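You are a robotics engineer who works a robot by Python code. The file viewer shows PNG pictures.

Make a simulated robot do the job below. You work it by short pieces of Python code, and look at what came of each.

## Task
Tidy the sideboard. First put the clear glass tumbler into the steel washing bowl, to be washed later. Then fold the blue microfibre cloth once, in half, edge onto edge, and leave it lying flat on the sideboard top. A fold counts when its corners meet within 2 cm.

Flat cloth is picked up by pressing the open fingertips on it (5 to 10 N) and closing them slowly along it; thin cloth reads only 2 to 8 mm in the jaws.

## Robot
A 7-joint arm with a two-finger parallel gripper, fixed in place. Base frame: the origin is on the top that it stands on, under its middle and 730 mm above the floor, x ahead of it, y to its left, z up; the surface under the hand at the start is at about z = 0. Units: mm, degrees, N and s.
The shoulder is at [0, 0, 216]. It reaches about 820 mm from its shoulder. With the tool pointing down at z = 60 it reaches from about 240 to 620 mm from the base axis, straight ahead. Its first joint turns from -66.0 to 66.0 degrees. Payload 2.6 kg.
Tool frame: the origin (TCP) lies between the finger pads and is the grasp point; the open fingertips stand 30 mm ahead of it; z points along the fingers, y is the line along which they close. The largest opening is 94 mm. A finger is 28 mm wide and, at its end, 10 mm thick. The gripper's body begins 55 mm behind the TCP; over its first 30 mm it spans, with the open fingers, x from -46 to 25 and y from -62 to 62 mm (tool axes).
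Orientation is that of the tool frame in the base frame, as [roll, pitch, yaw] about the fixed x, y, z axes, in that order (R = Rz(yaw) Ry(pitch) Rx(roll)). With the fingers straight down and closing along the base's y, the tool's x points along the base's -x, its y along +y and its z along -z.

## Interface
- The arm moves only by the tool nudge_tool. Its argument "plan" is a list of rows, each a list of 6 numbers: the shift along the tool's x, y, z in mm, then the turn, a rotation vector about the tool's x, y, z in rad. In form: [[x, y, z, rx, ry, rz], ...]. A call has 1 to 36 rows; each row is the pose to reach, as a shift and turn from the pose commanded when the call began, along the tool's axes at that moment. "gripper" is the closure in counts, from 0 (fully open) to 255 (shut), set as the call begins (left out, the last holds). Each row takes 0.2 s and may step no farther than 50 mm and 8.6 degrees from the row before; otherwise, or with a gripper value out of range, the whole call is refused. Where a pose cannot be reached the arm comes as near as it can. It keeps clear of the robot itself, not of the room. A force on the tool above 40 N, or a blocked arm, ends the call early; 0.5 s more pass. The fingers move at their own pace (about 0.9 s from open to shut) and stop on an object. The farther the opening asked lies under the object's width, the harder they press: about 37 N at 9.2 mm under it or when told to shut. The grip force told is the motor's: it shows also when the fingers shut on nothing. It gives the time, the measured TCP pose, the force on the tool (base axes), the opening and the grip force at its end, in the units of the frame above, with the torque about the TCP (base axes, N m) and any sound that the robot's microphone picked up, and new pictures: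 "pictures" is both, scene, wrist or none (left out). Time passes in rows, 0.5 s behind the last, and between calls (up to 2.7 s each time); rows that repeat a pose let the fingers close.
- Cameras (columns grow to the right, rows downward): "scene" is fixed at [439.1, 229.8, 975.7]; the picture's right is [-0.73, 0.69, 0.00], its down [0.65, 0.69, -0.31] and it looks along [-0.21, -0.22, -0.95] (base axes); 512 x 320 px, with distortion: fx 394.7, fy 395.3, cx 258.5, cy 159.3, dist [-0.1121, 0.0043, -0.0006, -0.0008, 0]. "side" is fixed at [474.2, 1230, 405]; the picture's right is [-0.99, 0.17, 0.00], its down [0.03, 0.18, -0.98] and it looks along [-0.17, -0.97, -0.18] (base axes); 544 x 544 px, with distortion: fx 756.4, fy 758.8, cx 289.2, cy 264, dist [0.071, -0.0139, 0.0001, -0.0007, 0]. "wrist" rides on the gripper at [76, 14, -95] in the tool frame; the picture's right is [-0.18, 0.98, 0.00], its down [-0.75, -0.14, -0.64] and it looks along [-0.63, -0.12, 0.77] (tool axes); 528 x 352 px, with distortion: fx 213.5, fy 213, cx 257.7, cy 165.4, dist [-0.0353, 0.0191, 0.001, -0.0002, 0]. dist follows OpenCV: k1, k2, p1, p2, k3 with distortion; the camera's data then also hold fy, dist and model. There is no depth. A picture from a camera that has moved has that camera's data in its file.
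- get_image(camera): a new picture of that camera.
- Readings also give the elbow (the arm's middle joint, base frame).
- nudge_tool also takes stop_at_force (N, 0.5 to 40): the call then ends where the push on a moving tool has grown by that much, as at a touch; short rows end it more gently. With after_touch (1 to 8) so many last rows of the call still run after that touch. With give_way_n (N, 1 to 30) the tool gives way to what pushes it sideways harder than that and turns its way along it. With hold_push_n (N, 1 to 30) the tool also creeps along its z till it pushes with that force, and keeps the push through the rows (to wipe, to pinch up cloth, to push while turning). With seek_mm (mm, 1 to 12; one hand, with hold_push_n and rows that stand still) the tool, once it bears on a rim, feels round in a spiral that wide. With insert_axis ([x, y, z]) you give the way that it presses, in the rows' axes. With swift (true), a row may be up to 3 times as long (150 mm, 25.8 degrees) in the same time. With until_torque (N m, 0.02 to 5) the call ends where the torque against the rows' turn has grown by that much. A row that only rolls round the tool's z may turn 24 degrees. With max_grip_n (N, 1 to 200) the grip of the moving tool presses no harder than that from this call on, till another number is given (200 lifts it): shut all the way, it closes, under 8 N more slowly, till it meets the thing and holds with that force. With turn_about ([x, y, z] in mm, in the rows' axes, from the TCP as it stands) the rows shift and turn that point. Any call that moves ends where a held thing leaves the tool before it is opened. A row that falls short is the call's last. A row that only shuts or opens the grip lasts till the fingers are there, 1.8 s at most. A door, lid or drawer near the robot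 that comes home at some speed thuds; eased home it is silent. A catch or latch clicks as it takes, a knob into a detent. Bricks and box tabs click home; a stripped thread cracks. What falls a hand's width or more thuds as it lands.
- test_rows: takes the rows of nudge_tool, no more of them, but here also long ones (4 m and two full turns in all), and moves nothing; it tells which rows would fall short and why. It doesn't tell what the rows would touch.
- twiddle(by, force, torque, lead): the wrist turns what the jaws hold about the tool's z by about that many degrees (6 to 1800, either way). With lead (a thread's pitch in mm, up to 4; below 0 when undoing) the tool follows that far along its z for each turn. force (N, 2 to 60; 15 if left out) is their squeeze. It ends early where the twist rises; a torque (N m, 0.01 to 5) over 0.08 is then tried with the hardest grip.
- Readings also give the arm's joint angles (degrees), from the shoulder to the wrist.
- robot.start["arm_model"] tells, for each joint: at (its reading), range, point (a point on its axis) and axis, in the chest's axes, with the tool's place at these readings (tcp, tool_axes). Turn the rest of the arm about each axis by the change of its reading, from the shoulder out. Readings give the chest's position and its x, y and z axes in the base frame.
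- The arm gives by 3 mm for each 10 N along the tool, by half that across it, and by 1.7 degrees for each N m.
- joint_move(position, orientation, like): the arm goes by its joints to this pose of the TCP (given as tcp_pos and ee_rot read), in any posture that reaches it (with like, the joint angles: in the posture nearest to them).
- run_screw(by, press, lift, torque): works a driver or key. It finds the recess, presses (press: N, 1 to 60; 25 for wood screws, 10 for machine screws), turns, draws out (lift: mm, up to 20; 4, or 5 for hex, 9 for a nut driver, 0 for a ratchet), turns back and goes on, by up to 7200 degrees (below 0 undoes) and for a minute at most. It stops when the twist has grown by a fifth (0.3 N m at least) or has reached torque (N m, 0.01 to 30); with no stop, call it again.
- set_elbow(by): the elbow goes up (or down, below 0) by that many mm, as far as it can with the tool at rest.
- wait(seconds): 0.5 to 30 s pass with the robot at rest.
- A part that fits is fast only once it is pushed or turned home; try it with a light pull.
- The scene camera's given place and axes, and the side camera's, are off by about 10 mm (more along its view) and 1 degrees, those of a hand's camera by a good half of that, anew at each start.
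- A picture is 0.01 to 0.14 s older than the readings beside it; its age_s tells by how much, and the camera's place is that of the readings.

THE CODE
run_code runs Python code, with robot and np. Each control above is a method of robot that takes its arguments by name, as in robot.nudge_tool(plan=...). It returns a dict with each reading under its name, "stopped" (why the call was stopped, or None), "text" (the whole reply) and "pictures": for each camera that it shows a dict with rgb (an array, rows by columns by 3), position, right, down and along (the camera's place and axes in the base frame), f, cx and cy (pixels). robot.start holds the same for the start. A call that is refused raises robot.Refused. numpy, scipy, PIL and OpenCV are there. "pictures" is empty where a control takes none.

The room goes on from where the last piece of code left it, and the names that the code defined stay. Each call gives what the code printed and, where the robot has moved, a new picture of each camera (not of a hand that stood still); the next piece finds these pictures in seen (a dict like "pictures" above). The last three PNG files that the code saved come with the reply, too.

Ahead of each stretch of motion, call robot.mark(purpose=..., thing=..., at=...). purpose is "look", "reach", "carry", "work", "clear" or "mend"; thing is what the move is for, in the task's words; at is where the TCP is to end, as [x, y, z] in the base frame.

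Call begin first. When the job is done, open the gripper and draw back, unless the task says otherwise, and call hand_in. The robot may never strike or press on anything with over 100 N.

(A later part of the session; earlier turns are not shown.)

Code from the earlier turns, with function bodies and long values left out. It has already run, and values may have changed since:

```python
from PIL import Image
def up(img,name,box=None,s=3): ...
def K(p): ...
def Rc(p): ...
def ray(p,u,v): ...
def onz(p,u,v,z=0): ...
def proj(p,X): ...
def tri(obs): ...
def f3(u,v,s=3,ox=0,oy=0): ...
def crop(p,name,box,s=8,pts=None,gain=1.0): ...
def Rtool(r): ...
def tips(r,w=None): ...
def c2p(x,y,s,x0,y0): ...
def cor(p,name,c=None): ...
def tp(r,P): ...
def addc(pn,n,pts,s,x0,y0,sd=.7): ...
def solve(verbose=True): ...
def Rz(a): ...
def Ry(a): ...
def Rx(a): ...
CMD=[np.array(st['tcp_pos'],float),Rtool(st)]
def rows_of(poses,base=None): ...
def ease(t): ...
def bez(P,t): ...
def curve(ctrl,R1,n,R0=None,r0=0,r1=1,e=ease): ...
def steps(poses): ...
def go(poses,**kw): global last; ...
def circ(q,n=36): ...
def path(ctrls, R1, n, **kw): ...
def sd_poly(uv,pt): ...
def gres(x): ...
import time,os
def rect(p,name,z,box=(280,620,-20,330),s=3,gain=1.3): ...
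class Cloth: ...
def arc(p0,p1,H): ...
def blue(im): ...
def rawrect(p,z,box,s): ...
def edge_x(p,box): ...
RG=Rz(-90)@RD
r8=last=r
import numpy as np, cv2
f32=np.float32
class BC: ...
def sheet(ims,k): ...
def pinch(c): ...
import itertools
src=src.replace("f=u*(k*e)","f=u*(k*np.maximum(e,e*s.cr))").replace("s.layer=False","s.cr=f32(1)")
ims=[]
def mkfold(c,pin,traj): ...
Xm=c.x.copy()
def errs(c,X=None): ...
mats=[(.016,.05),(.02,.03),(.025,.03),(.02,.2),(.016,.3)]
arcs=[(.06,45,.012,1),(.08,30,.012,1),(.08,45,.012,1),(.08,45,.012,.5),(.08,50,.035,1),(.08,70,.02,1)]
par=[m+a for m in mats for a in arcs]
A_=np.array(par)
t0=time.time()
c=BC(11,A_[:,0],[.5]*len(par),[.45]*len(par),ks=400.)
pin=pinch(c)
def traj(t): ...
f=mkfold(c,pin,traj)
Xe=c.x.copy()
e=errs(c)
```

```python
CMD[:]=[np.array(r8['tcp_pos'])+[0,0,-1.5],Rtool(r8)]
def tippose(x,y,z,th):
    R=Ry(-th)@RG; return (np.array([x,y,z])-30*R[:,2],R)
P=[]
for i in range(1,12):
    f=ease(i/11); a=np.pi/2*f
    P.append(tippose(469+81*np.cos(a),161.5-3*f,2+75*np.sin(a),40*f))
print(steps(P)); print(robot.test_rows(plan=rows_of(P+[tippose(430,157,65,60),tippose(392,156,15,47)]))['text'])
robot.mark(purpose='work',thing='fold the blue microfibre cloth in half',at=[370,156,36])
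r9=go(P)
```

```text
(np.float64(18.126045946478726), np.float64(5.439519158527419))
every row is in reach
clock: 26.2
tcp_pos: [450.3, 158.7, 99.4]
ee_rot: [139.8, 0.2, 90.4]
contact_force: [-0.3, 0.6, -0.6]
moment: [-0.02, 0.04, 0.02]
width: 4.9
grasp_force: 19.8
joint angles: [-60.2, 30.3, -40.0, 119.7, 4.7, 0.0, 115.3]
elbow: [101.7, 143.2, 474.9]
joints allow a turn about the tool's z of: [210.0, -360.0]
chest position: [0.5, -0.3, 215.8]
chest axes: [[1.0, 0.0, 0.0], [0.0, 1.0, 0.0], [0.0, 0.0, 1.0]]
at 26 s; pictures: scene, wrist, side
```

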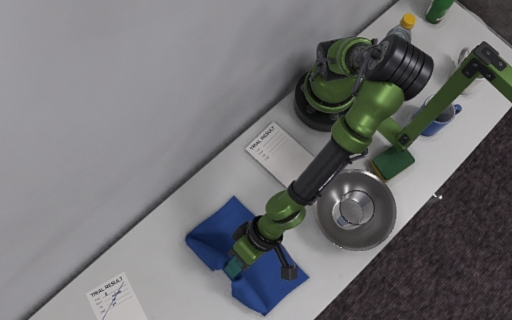

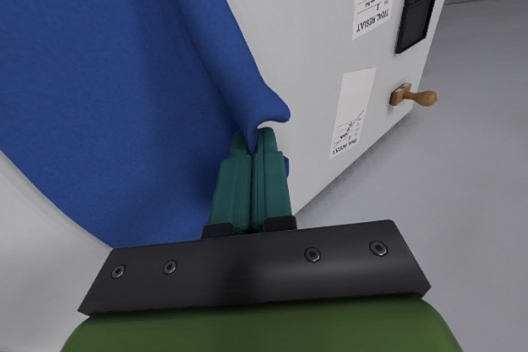

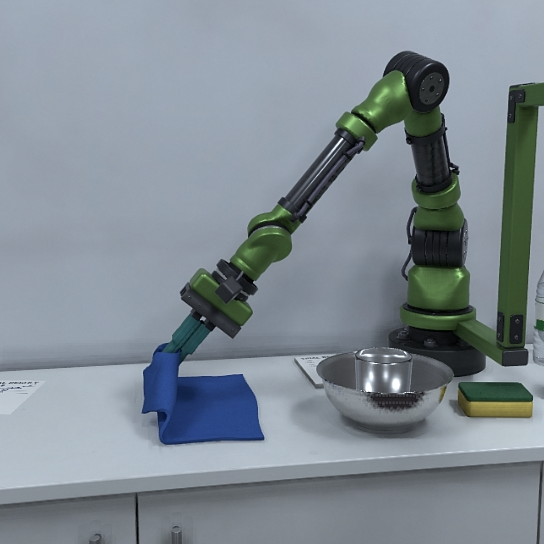

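```python
S9,W9,D9=seen['scene'],seen['wrist'],seen['side']
crop(S9,'a.png',(170,180,325,320),8,None,1.8)
crop(D9,'b.png',(125,300,280,460),7,None,1.6)
crop(W9,'c.png',(100,0,340,240),5,None,1.8)
```

```text
at 26 s; pictures: a.png, b.png, c.png
```

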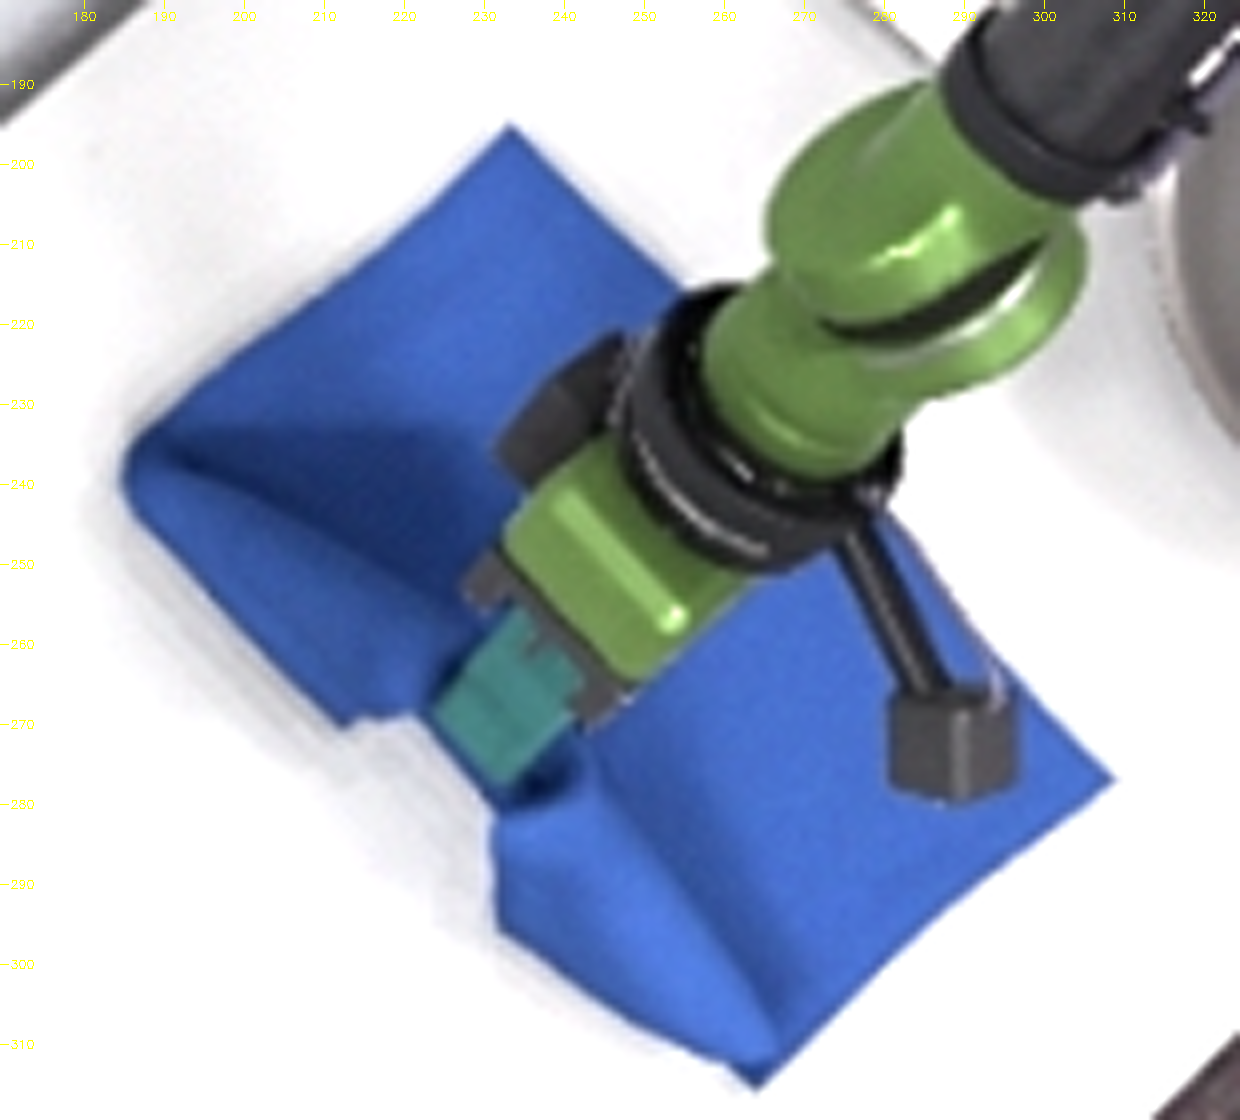

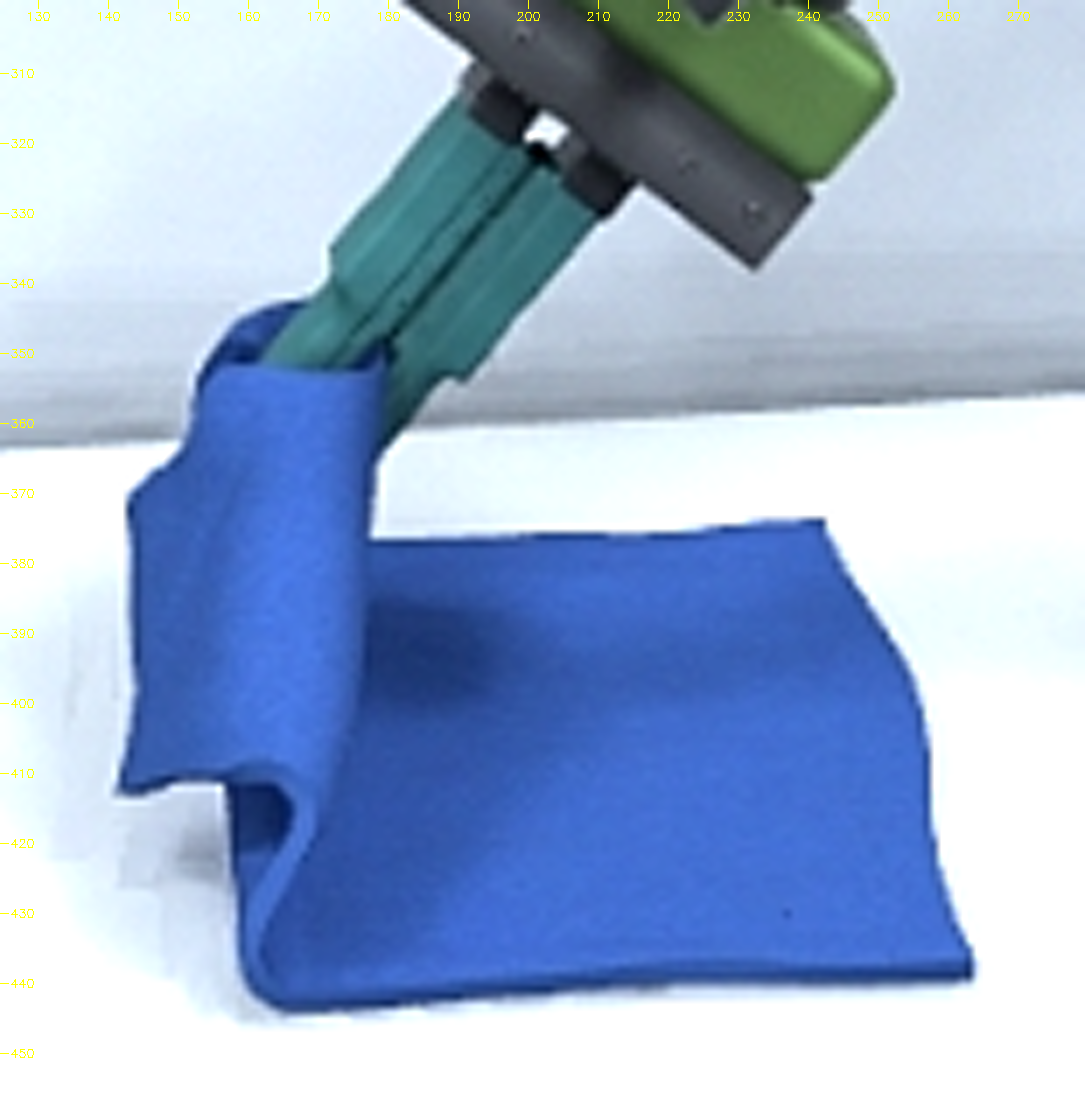

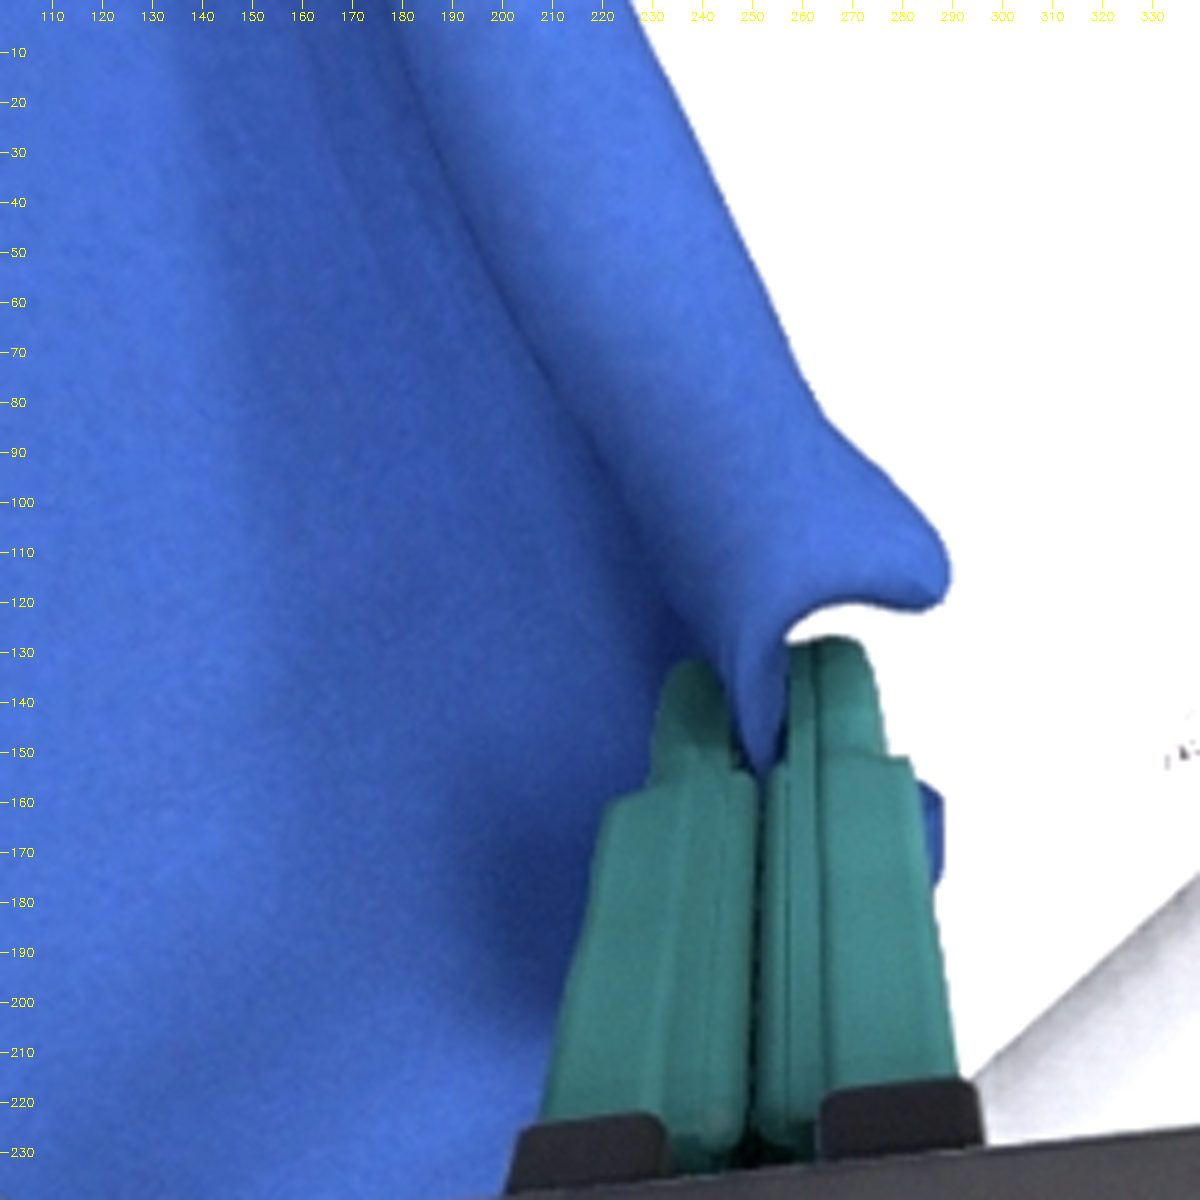

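```python
Sc,Dc,Wc=cor(S9,'scene'),cor(D9,'side'),cor(W9,'wrist')
s_=lambda x,y:(Sc,)+c2p(x,y,8,170,180); d_=lambda x,y:(Dc,)+c2p(x,y,7,125,300); w_=lambda x,y:(Wc,)+c2p(x,y,5,100,0)
print('A',onz(*s_(511,122),3.7),onz(*d_(825,520),3.7)); print('B',onz(*s_(1116,779),3.7),onz(*d_(975,962),3.7))
print('foldC',tri([s_(757,1090),d_(243,965)]))
for nm,a,b in [('C?',s_(498,930),d_(118,793)),('edge top',s_(498,930),d_(128,497)),('edge top2',s_(495,820),d_(215,368)),('curl',s_(725,1065),d_(250,770)),('D?',s_(343,728),d_(128,497))]:
    print(nm,tri([a,b]))
for z in(5,20,40,60): print(z,'D',onz(*s_(343,728),z),'C',onz(*s_(498,930),z),'Cside',onz(*d_(118,793),z),'foldD',onz(*s_(122,480),z))
# epipolar lines of side features in the scene picture
pts=[]
for xy in[(118,793),(128,497),(250,770),(215,368)]:
    o,d=ray(*d_(*xy)); pts+= [o+d*(y-o[1])/d[1] for y in range(100,300,10)]
crop(S9,'a.png',(170,180,325,320),8,proj(Sc,np.array(pts)),1.8)
```

```text
A [346.   22.3   3.7] [345.3  22.4   3.7]
B [347.6 288.1   3.7] [347.2 286.8   3.7]
foldC (array([482.7, 279.9,  10.5]), [array([ 0., -0.]), array([-0.,  0.])])
C? (array([506.7, 197.6,  14.1]), [array([ 0.1, -0.1]), array([-0.2, -0. ])])
edge top (array([502.7, 199.4,  75.4]), [array([-0.,  0.]), array([0.1, 0. ])])
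edge top2 (array([484.3, 178.6,  94.4]), [array([-0.4,  0.4]), array([ 0.9, -0. ])])
curl (array([481.9, 267.2,  43.2]), [array([ 0.4, -0.4]), array([-1.,  0.])])
D? (array([502.1, 129.3,  52.8]), [array([-0.8,  0.7]), array([1.6, 0. ])])
5 D [503.  124.2   5. ] C [507.6 197.3   5. ] Cside [507.1 173.8   5. ] foldD [504.5  25.2   5. ]
20 D [502.  125.8  20. ] C [506.5 197.8  20. ] Cside [506.1 213.3  20. ] foldD [503.4  28.3  20. ]
40 D [500.7 128.   40. ] C [505.1 198.4  40. ] Cside [504.7 266.1  40. ] foldD [502.1  32.5  40. ]
60 D [499.3 130.1  60. ] C [503.7 198.9  60. ] Cside [503.4 318.9  60. ] foldD [500.7  36.8  60. ]
at 26 s; pictures: a.png
```

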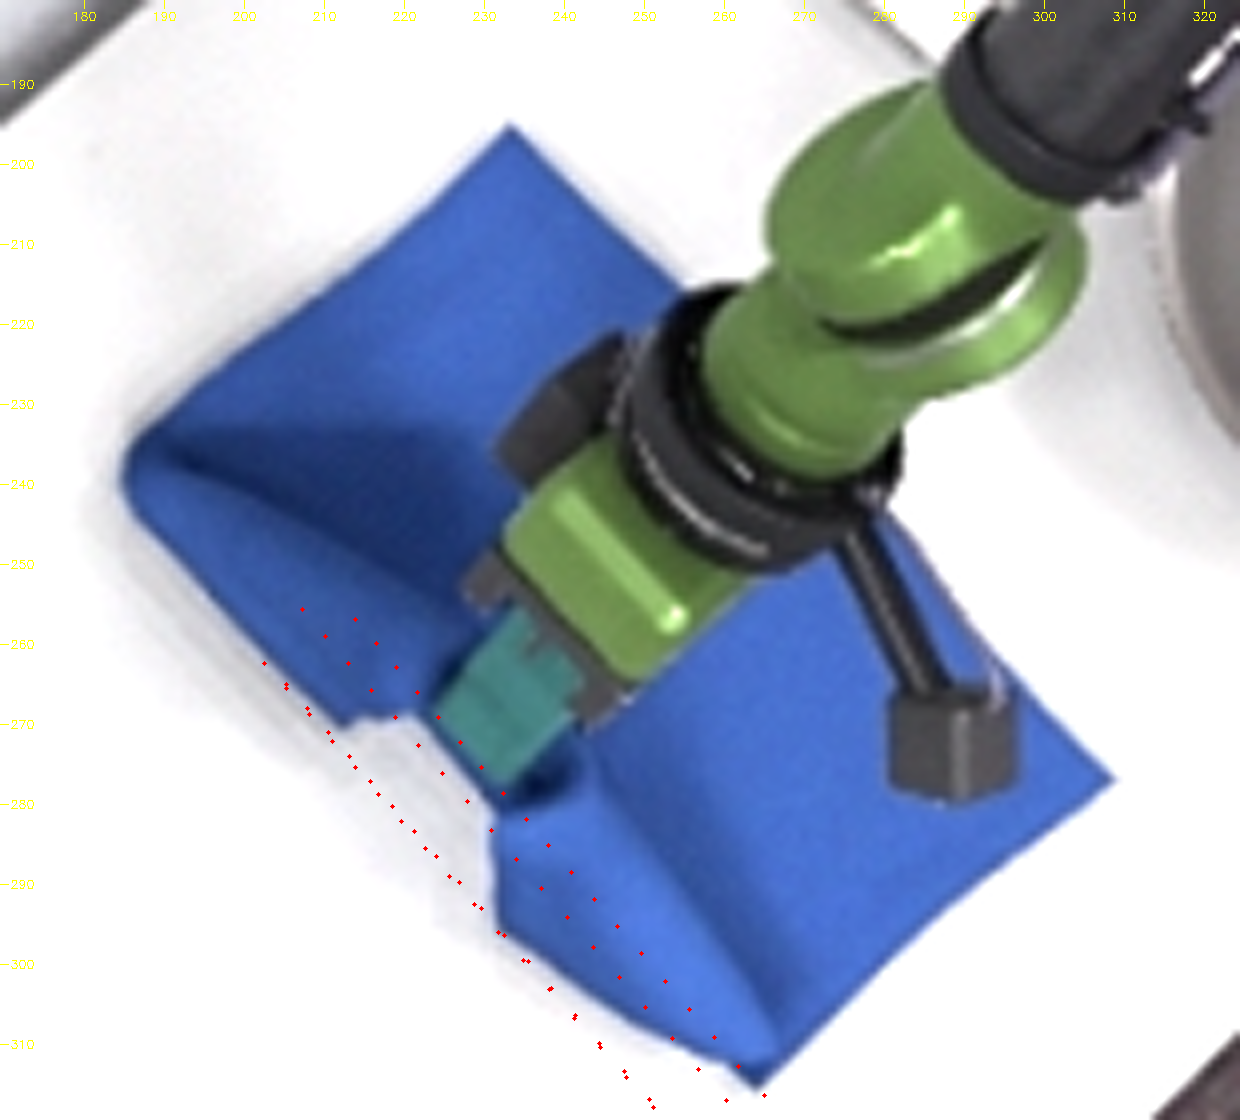

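```python
src2='''
import numpy as np, cv2, scipy.sparse as sp, copy
from scipy.spatial import cKDTree
from scipy.spatial.transform import Rotation as Rot
f32=np.float32
def cr3(a,b): return np.stack([a[1]*b[2]-a[2]*b[1],a[2]*b[0]-a[0]*b[2],a[0]*b[1]-a[1]*b[0]])
def dt3(a,b): return a[0]*b[0]+a[1]*b[1]+a[2]*b[2]
def ease(t): return t*t*(3-2*t)
class TC:
    # P: list of dict(n,Lg,k,cr,kd,mesh,mu,mc,quad)
    def __init__(s,P,dt=None):
        s.P=P; X=[];T=[];E=[];H=[];m=[];ke=[];ce=[];kh=[];qh=[];s.o=[];s.Ts=[];bid=[];ij=[];o=0; hs=[]
        for b,p in enumerate(P):
            n=p['n']; hx=.266/(n-1); hy=.264/(n-1); I,J=[a.ravel() for a in np.meshgrid(range(n),range(n),indexing='ij')]
            x=np.stack([.315+I*hx,.025+J*hy,0*I],1); t=[]
            for i in range(n-1):
                for j in range(n-1):
                    a,bb,c,d=i*n+j,(i+1)*n+j,(i+1)*n+j+1,i*n+j+1
                    flip={'a':(i+j)%2,'s':1,'z':0,'r':(i*7+j*13+(i*j)%5)%3==0 or (i*3+j*j)%4==0}[p['mesh']]
                    t+=[(a,bb,d),(bb,c,d)] if flip else [(a,bb,c),(a,c,d)]
            e={}
            for q in t:
                for k in range(3): e[q[k],q[(k+1)%3]]=q[(k+2)%3]
            for (a,c),w in e.items():
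                if (c,a) in e and a>c: continue
                l=np.linalg.norm(x[a]-x[c]); E.append((a+o,c+o)); dg=l>1.2*hx; ke.append(p['k']*(p.get('kd',1) if dg else 1)); ce.append(p.get('cr',1))
                if (c,a) in e: H.append((a+o,c+o,w+o,e[c,a]+o)); kh.append(9.81*p['Lg']**3*l*l/(hx*hy)); qh.append(p.get('quad',0))
            mm=np.zeros(n*n); np.add.at(mm,np.ravel(t),hx*hy/6); mm=np.maximum(mm,hx*hy*.4) if not p.get('um') else mm*0+.266*.264/n/n
            X.append(x);T.append(np.array(t)+o);s.Ts.append(np.array(t));m.append(mm);s.o.append(o);bid+=[b]*(n*n);ij.append(np.stack([I,J]));o+=n*n; hs.append(hx)
        s.N=o; s.X0=np.vstack(X).T.astype(f32); s.x=s.X0.copy(); s.v=0*s.x; s.T=np.vstack(T).T; s.E=np.array(E).T; s.H=np.array(H).T; s.m=np.concatenate(m).astype(f32)
        s.bid=np.array(bid); s.ij=np.hstack(ij); s.ke=np.array(ke,f32); s.ce=np.array(ce,f32); s.kh=np.array(kh,f32); s.qh=np.array(qh,bool); s.h=np.array(hs)
        d=s.x[:,s.E[0]]-s.x[:,s.E[1]]; s.l0=np.sqrt(dt3(d,d)); s.mu=np.array([p['mu'] for p in P],f32)[s.bid]; s.mc=np.array([p['mc'] for p in P],f32)
        s.dt=dt or min(min(h*.36/np.sqrt(p['k']),.035*h*h/np.sqrt(9.81*p['Lg']**3),.0008) for h,p in zip(hs,P)); s.damp=2.; s.cp=None; s.th=.0035; s.pin=None; s.box=None
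    def scat(s,idx,f): return np.stack([np.bincount(idx,f[k],s.N) for k in range(3)]).astype(f32)
    def bend(s,x):
        x0,x1,x2,x3=[x.take(i,1) for i in s.H]; e=x1-x0; a=x2-x0; b=x3-x0; n1=cr3(e,a); n2=cr3(b,e); l2=dt3(e,e); l=np.sqrt(l2)
        q1=dt3(n1,n1)+f32(1e-9); q2=dt3(n2,n2)+f32(1e-9); th=np.arctan2(dt3(cr3(n1,n2),e)/l,dt3(n1,n2))
        M=s.kh*np.where(s.qh,np.sin(th),th*np.minimum(1,(np.pi-np.abs(th))*8)); f2=n1*(M*l/q1); f3=n2*(M*l/q2); wa=dt3(a,e)/l2; wb=dt3(b,e)/l2
        f1=-(f2*wa+f3*wb); f0=-(f1+f2+f3); return s.scat(s.H.ravel(),np.hstack([f0,f1,f2,f3]))
    def pairs(s):
        off=np.zeros((3,s.N),f32); off[1]=s.bid; y=s.x+off; c=(y[:,s.T[0]]+y[:,s.T[1]]+y[:,s.T[2]])/3
        M=cKDTree(y.T).sparse_distance_matrix(cKDTree(c.T),s.h.max()*.8+.004,output_type='ndarray'); v,t=M['i'],M['j']
        c0=(s.X0[:,s.T[0,t]]+s.X0[:,s.T[1,t]]+s.X0[:,s.T[2,t]])/3-s.X0[:,v]; k=np.sqrt(dt3(c0,c0))>1.3*s.h[s.bid[v]]; v,t=v[k],t[k]
        d,w,n=s.geo(v,t); k=(np.abs(d)<.012)&(w.min(0)>-.4); v,t,d=v[k],t[k],d[k]; sg=np.sign(d)+(d==0); key=v*100000+t
        if s.cp is not None and len(s.cp[3]):
            i=np.clip(np.searchsorted(s.cp[3],key),0,len(s.cp[3])-1); old=(s.cp[3][i]==key)&s.cp[4][i]&(np.abs(d)<.004); sg=np.where(old,s.cp[2][i],sg)
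        o=np.argsort(key); s.cp=[v[o],t[o],sg[o].astype(f32),key[o],np.zeros(len(o),bool)]
    def geo(s,v,t):
        a=s.x[:,s.T[0,t]]; e1=s.x[:,s.T[1,t]]-a; e2=s.x[:,s.T[2,t]]-a; r=s.x[:,v]-a; n=cr3(e1,e2); q=dt3(n,n)+f32(1e-14)
        w1=dt3(cr3(r,e2),n)/q; w2=dt3(cr3(e1,r),n)/q; n=n/np.sqrt(q); return dt3(r,n),np.stack([1-w1-w2,w1,w2]),n
    def contact(s,dt):
        v,t,sg=s.cp[:3]
        if not len(v): return
        d,w,n=s.geo(v,t); ins=w.min(0)>-.08; s.cp[4]=ins; k=ins&(d*sg<s.th)&(d*sg>-.004)
        if not k.any(): return
        v,T,n,w,pen=v[k],s.T[:,t[k]],n[:,k]*sg[k],w[:,k],s.th-(d*sg)[k]
        rv=s.v[:,v]-sum(s.v[:,T[i]]*w[i] for i in range(3)); vn=dt3(rv,n); me=s.m[v]*.3
        J=np.maximum(0,(pen*25000*dt-vn*.25))*me; vt=rv-n*vn; l=np.sqrt(dt3(vt,vt))+1e-9; Jt=np.minimum(s.mc[s.bid[v]]*J,l*me*.6)
        I=n*J-vt*(Jt/l); s.v+=s.scat(np.r_[v,T[0],T[1],T[2]],np.hstack([I,-I*w[0],-I*w[1],-I*w[2]]))/s.m
    def run(s,T,f=None,sc=True):
        dt=f32(s.dt); N=int(T/s.dt); Ei=s.E.ravel(); im=dt/s.m
        for k in range(N):
            x=s.x+s.v*f32(dt*.35); d=x.take(s.E[0],1)-x.take(s.E[1],1); l=np.sqrt(dt3(d,d))+f32(1e-9); e=l-s.l0; F=d*(s.ke*np.maximum(e,e*s.ce)/l)
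            if k%2==0: Fb=s.bend(s.x+s.v*f32(dt*3))
            s.v*=f32(1-s.damp*dt); s.v+=(s.scat(Ei,np.hstack([-F,F]))+Fb)*im; s.v[2]-=f32(9.81)*dt
            if sc:
                if k%24==0: s.pairs()
                s.contact(dt)
            pen=np.maximum(-s.x[2]/dt-s.v[2],0); s.v[2]+=pen; vt=np.hypot(s.v[0],s.v[1])+f32(1e-9); s.v[:2]*=np.maximum(0,1-s.mu*pen/vt)
            if f is not None:
                if k%10==0: vp=(f(min(1,(k+10)/N))-s.x[:,s.pin])/(10*dt)
                s.v[:,s.pin]=vp
            s.x+=s.v*dt
    def pinch(s):
        pin=[];U=[]
        for b,p in enumerate(s.P):
            n=p['n'];h=s.h[b]; r=max(1,int(round(.028/h))); cols=[j for j in range(n) if abs(j-(n-1)/2)*h<.0155]
            for i in range(n-1-2*r,n):
                for j in cols: pin.append(s.o[b]+i*n+j); U.append(((i-(n-1-r))/r,r*h))
        s.pin=np.array(pin); u,L=np.array(U).T; X0=s.x[:,s.pin].copy()
        def f(t):
            a=t*np.arccos(.0025/L); X=X0.copy(); X[0]=(.581-L)*(1-t)+t*(.550+(.0285-L))+u*L*np.cos(a); X[2]=(1-abs(u))*L*np.sin(a); return X
        s.run(1.2,f,False); s.run(.2,lambda t:f(1),False); s.rel=s.x[:,s.pin]-np.array([.550,.157,0])[:,None]; s.pb=s.bid[s.pin]
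    def hand(s,traj):
        # traj(t)-> B x 6 : x,y,z (m), tilt, yaw about the vertical, roll about the tool (deg)
        def f(t):
            q=np.broadcast_to(np.array(traj(t),float),(len(s.P),6)); R=Rot.from_euler('zyz',np.stack([q[:,5],-q[:,3],q[:,4]],1),degrees=True).as_matrix()
            return (np.einsum('nij,jn->in',R[s.pb],s.rel)+q[s.pb,:3].T).astype(f32)
        return f
    def get(s,b,X=None): n=s.P[b]['n']; return (s.x if X is None else X)[:,s.o[b]:s.o[b]+n*n].T
    def cor(s,b,X=None): n=s.P[b]['n']; return s.get(b,X)[[0,n-1,n*n-1,n*(n-1)]]*1000
    def draw(s,b,W=230,txt='',X=None):
        x=s.get(b,X); Q=s.Ts[b]; im=np.full((W+100,W,3),235,np.uint8); sc=W/.34
        nn=np.cross(x[Q[:,1]]-x[Q[:,0]],x[Q[:,2]]-x[Q[:,0]]); nn/=np.linalg.norm(nn,axis=1)[:,None]+1e-12
        for view in(0,1):
            key=x[Q,2].mean(1)+1e-6*Q[:,0] if view==0 else x[Q,1].mean(1)
            for i in np.argsort(key):
                t=Q[i]; col=np.array((60,90,220) if nn[i,2 if view==0 else 1]>0 else (220,140,60))*(.5+.5*abs(nn[i,2]))
                P=np.stack([(x[t,0]-.29)*sc,(W-(x[t,1]+.0)*sc+10) if view==0 else W+97-x[t,2]*sc],1).astype(np.int32)
                cv2.fillConvexPoly(im,P,col.tolist()); cv2.polylines(im,[P],True,(col*.8).tolist())
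        for i,t in enumerate(txt.split('|')): cv2.putText(im,t,(2,11+12*i),0,.38,(0,0,0),1)
        return im
def first(t):
    f=ease(t); a=np.pi/2*f; return [.469+.081*np.cos(a),.157,.074*np.sin(a),40*f,0,0]
def sheet(ims,k):
    while len(ims)%k: ims.append(ims[0]*0+255)
    return np.vstack([np.hstack(ims[i:i+k]) for i in range(0,len(ims),k)])
'''
open('tc.py','w').write(src2); exec(src2)
PP_=[dict(n=11,Lg=Lg,k=k,cr=cr,mesh=me,mu=.4,mc=.5) for me in 'sa' for (k,cr) in((150,1),(150,.15),(40,1)) for Lg in(.008,.012,.016)]
t0=time.time(); c=TC(PP_); print(c.dt); c.pinch(); Xp=c.x.copy(); f=c.hand(first); c.run(2.2,f); c.run(.4,lambda t:f(1)); print(time.time()-t0)
def lab(p): return 'n%d%s Lg%g k%g cr%g'%(p['n'],p['mesh'],p['Lg']*1000,p['k'],p.get('cr',1))+(' kd%g'%p['kd'] if 'kd' in p else '')+(' q' if p.get('quad') else '')
def rep(c,Xp):
    ims=[]
    for b,p in enumerate(c.P):
        d=c.cor(b,Xp)-c.cor(b,c.X0); q=c.cor(b)
        ims.append(c.draw(b,txt=lab(p)+'|pinch C %.0f %.0f D %.0f %.0f B %.0f'%(d[2,0],d[2,1],d[3,0],d[3,1],d[1,0])+'|C %.0f %.0f %.0f D %.0f %.0f %.0f B%.0f'%(*q[2],*q[3],q[1,0])))
    return ims
Image.fromarray(sheet(rep(c,Xp),6)).save('a.png')
```

```text
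0.0007818771258963906
10.160374164581299
at 26 s; pictures: a.png
```

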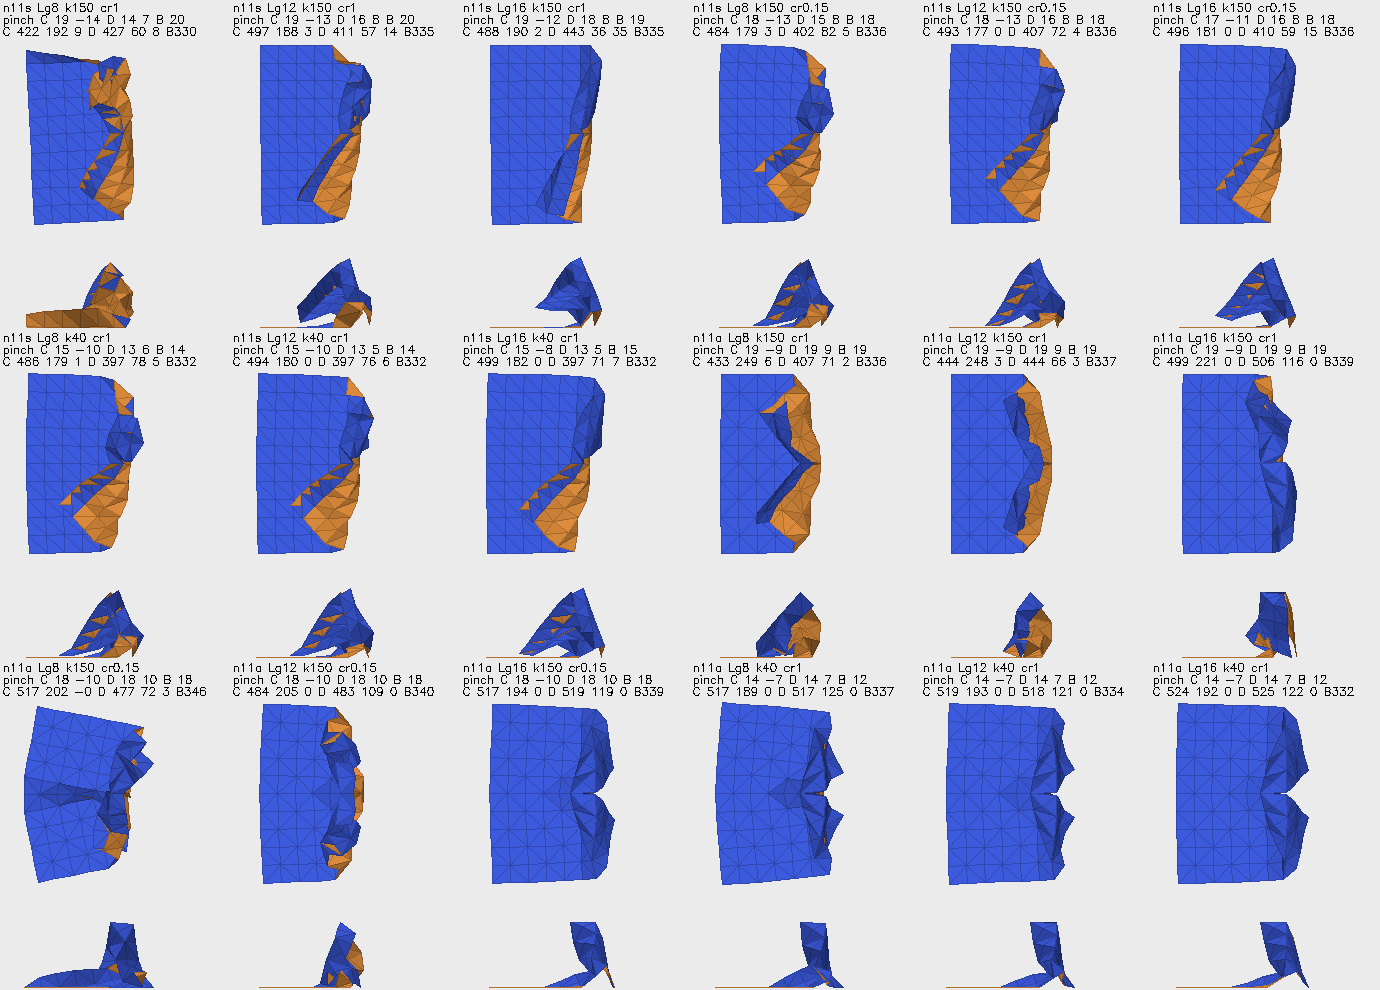

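```python
PP_=[dict(n=19,Lg=Lg,k=k,cr=cr,mesh=me,mu=.4,mc=.5) for me in 'a' for (k,cr) in((200,1),(200,.1),(50,1)) for Lg in(.012,.015,.018,.022)]
t0=time.time(); c=TC(PP_); print(c.dt); c.pinch(); Xp=c.x.copy(); f=c.hand(first); c.run(2.2,f,False); c.run(.4,lambda t:f(1),False); print(time.time()-t0)
Image.fromarray(sheet(rep(c,Xp),4)).resize((1380,1485)).save('a.png')
```

```text
0.0003761808075912433
29.925840139389038
at 26 s; pictures: a.png
```

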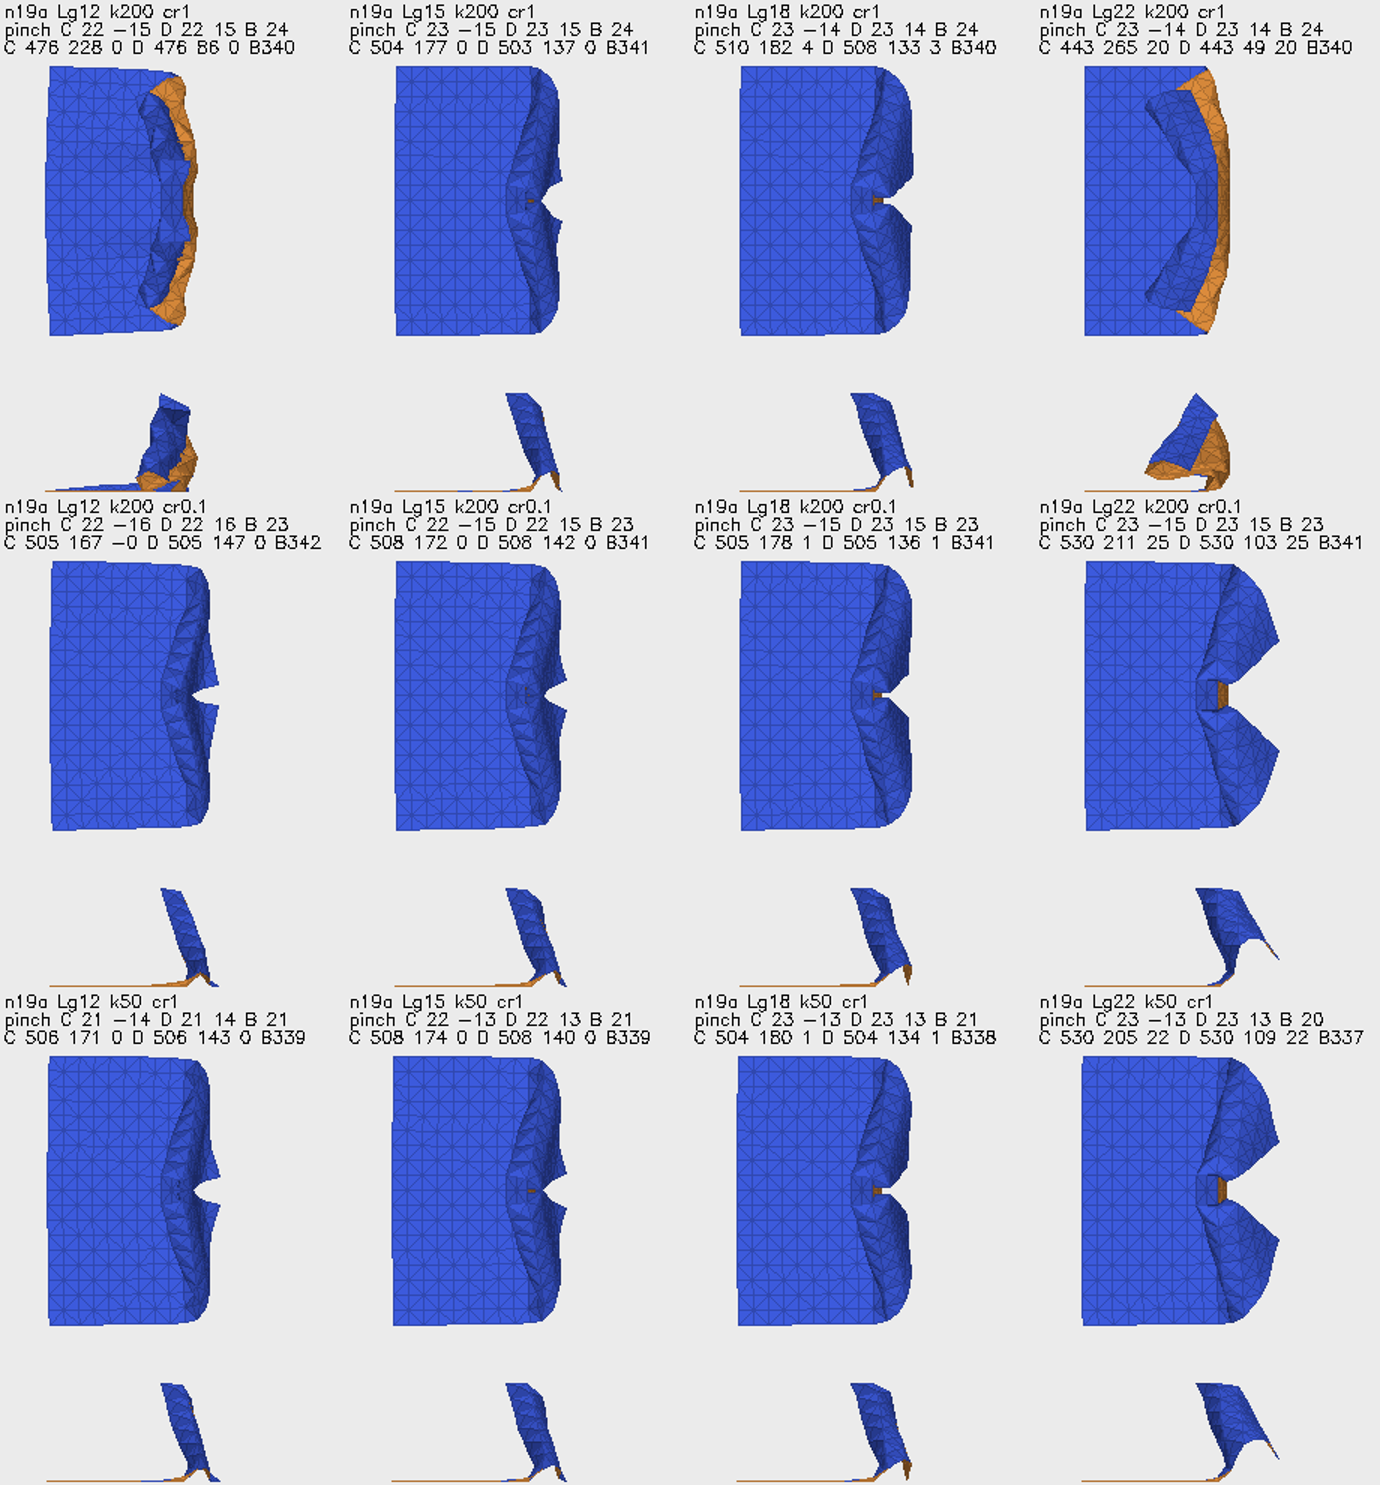

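```python
PP_=[dict(n=19,Lg=Lg,k=k,cr=cr,mesh=me,mu=.4,mc=.5,quad=q) for me,k,cr,q,Ls in (('a',200,.1,0,(.019,.02,.021)),('a',100,1,0,(.019,.02,.021)),('s',200,.1,0,(.018,.02,.022)),('r',100,1,0,(.016,.018,.02)),('a',100,1,1,(.02,.022,.024))) for Lg in Ls]
t0=time.time(); c=TC(PP_); print(c.dt); c.pinch(); Xp=c.x.copy(); f=c.hand(first); c.run(2.2,f,False); c.run(.5,lambda t:f(1),False); print(time.time()-t0)
Image.fromarray(sheet(rep(c,Xp),6)).save('a.png'); cM=c
```

```text
0.0003761808075912433
38.45788836479187
at 26 s; pictures: a.png
```

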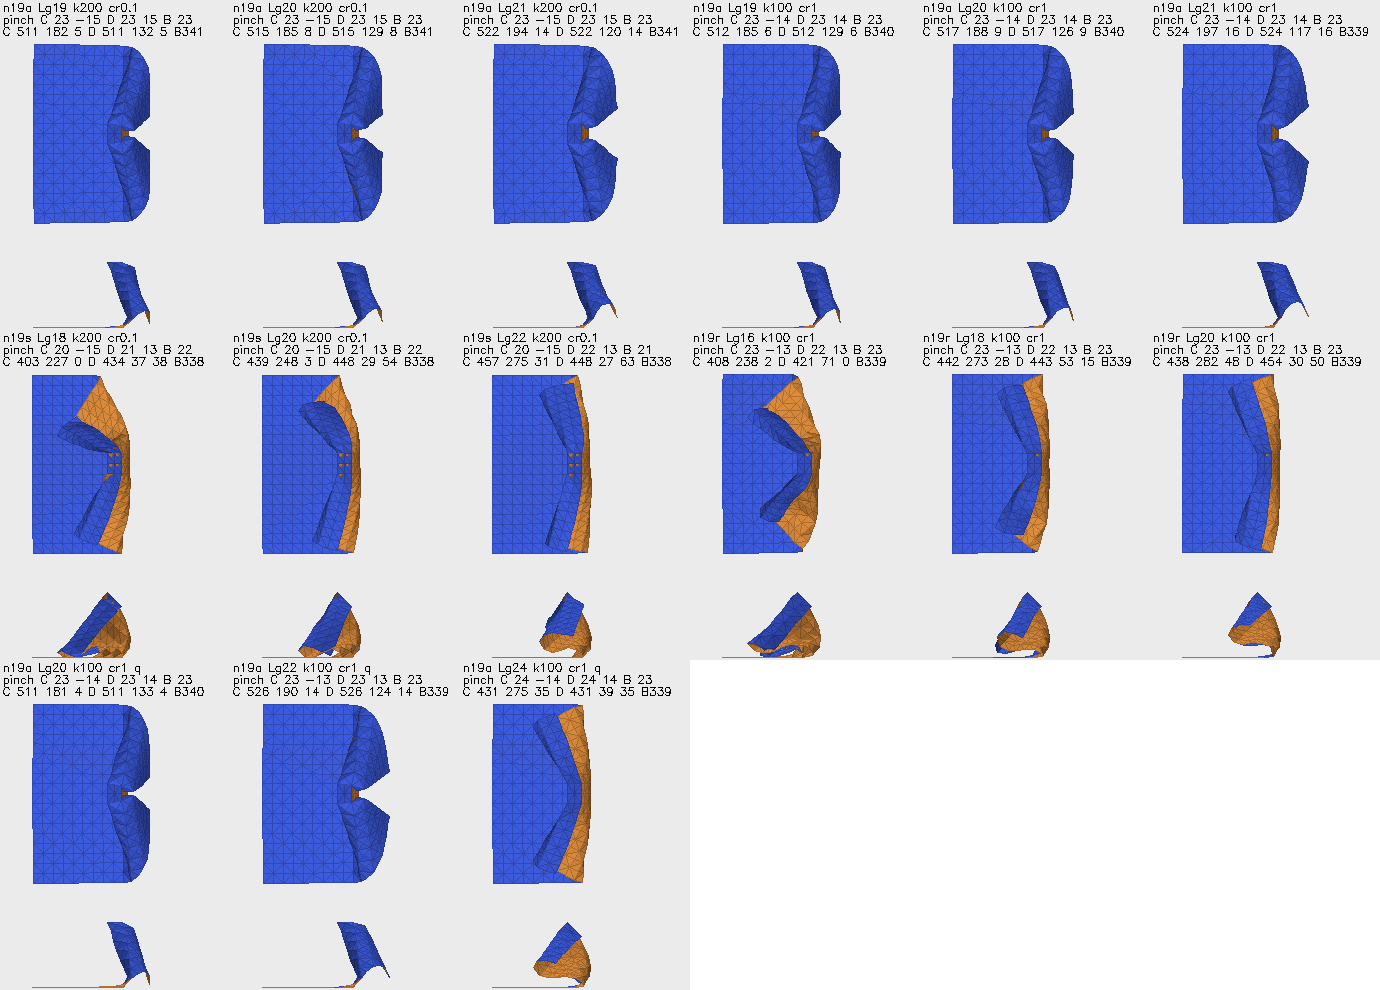

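```python
import pickle,subprocess,sys
MAT=[cM.P[i] for i in(1,4,12)]; MX=[cM.get(i).T.copy() for i in(1,4,12)]; REL=[cM.rel[:,cM.pb==i] for i in(1,4,12)]; PIN=[cM.pin[cM.pb==i]-cM.o[i] for i in(1,4,12)]
open('job.py','w').write('''
import sys,pickle
from tc import *
from scipy.interpolate import CubicHermiteSpline,PchipInterpolator
J=pickle.load(open(sys.argv[1],'rb'))
c=TC([j['P'] for j in J]); c.x=np.hstack([j['X'] for j in J]).astype(f32); c.pin=np.concatenate([j['pin']+o for j,o in zip(J,c.o)]); c.pb=c.bid[c.pin]; c.rel=np.hstack([j['rel'] for j in J])
T=max(j['keys'][-1][0] for j in J)+.4; F=[]
for j in J:
    k=np.array(j['keys'],float); p=PchipInterpolator(k[:,0],k[:,1:]); d=p.derivative()(k[:,0]); d[0]=0; d[-1]=0; F.append((CubicHermiteSpline(k[:,0],k[:,1:],d),k[-1,0]))
def traj(t):
    q=np.array([f(min(t*T,te)) for f,te in F]); q[:,:3]/=1000; return q
f=c.hand(traj); S=[]
for i in range(6):
    c.run(T/6,lambda t:f((i+t)/6)); S.append(c.x.copy())
c.damp=15; c.run(.6); c.damp=4; c.run(.7); S.append(c.x.copy())
pickle.dump([[c.get(b,X).T.copy() for X in S] for b in range(len(J))],open(sys.argv[1]+'.out','wb'))
''')
def launch(ST,mats=(0,1,2),tag='j'):
    J=[dict(P=MAT[m],X=MX[m],pin=PIN[m],rel=REL[m],keys=[K0]+k,name=n) for m in mats for n,k in ST.items()]
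    h=(len(J)+1)//2; pr=[]
    for i,part in enumerate((J[:h],J[h:])):
        pickle.dump(part,open(f'{tag}{i}.pk','wb')); pr.append(subprocess.Popen([sys.executable,'job.py',f'{tag}{i}.pk'],stderr=subprocess.PIPE,env=dict(os.environ,OMP_NUM_THREADS='1',OPENBLAS_NUM_THREADS='1')))
    return J,pr,tag
def collect(job,k,tmax=200,W=200):
    J,pr,tag=job; t0=time.time()
    while any(p.poll() is None for p in pr):
        if time.time()-t0>tmax: print('still running'); return
        time.sleep(1)
    for p in pr:
        if p.returncode: print(p.stderr.read().decode())
    R=sum([pickle.load(open(f'{tag}{i}.pk.out','rb')) for i in(0,1)],[]); cache={}
    def dr(j,X,txt):
        key=lab(j['P'])
        if key not in cache: cache[key]=TC([j['P']])
        c=cache[key]; q=c.cor(0,X); return c.draw(0,W=W,X=X,txt=txt+'|C %.0f %.0f D %.0f %.0f h%.0f'%(*(q[2]-q[1])[:2],*(q[3]-q[0])[:2],X[2].max()*1000))
    for nm,i in(('a.png',3),('b.png',5),('c.png',6)):
        Image.fromarray(sheet([dr(j,r[i],j['name']) for j,r in zip(J,R)],k)).save(nm)
    return R
K0=(0,469,157,74,40,0,0)
ST={'arc47':[(1,420,157,58,45,0,0),(2,393,157,12,47,0,0)],
'over70':[(1,435,157,66,70,0,0),(2,395,157,18,50,0,0)],
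'line47':[(2,393,157,12,47,0,0)],
'quick':[(.35,420,157,58,50,0,0),(.7,393,157,15,47,0,0)],
'high58':[(1,435,157,66,56,0,0),(2,405,157,45,58,0,0)],
'over-shoot':[(1,410,157,70,50,0,0),(2,350,157,40,35,0,0)],
'th85':[(1,430,157,62,70,0,0),(2,395,157,20,85,0,0)]}
job=launch(ST); R=collect(job,7,tmax=170)
```

```text
at 26 s; pictures: a.png, b.png, c.png
```

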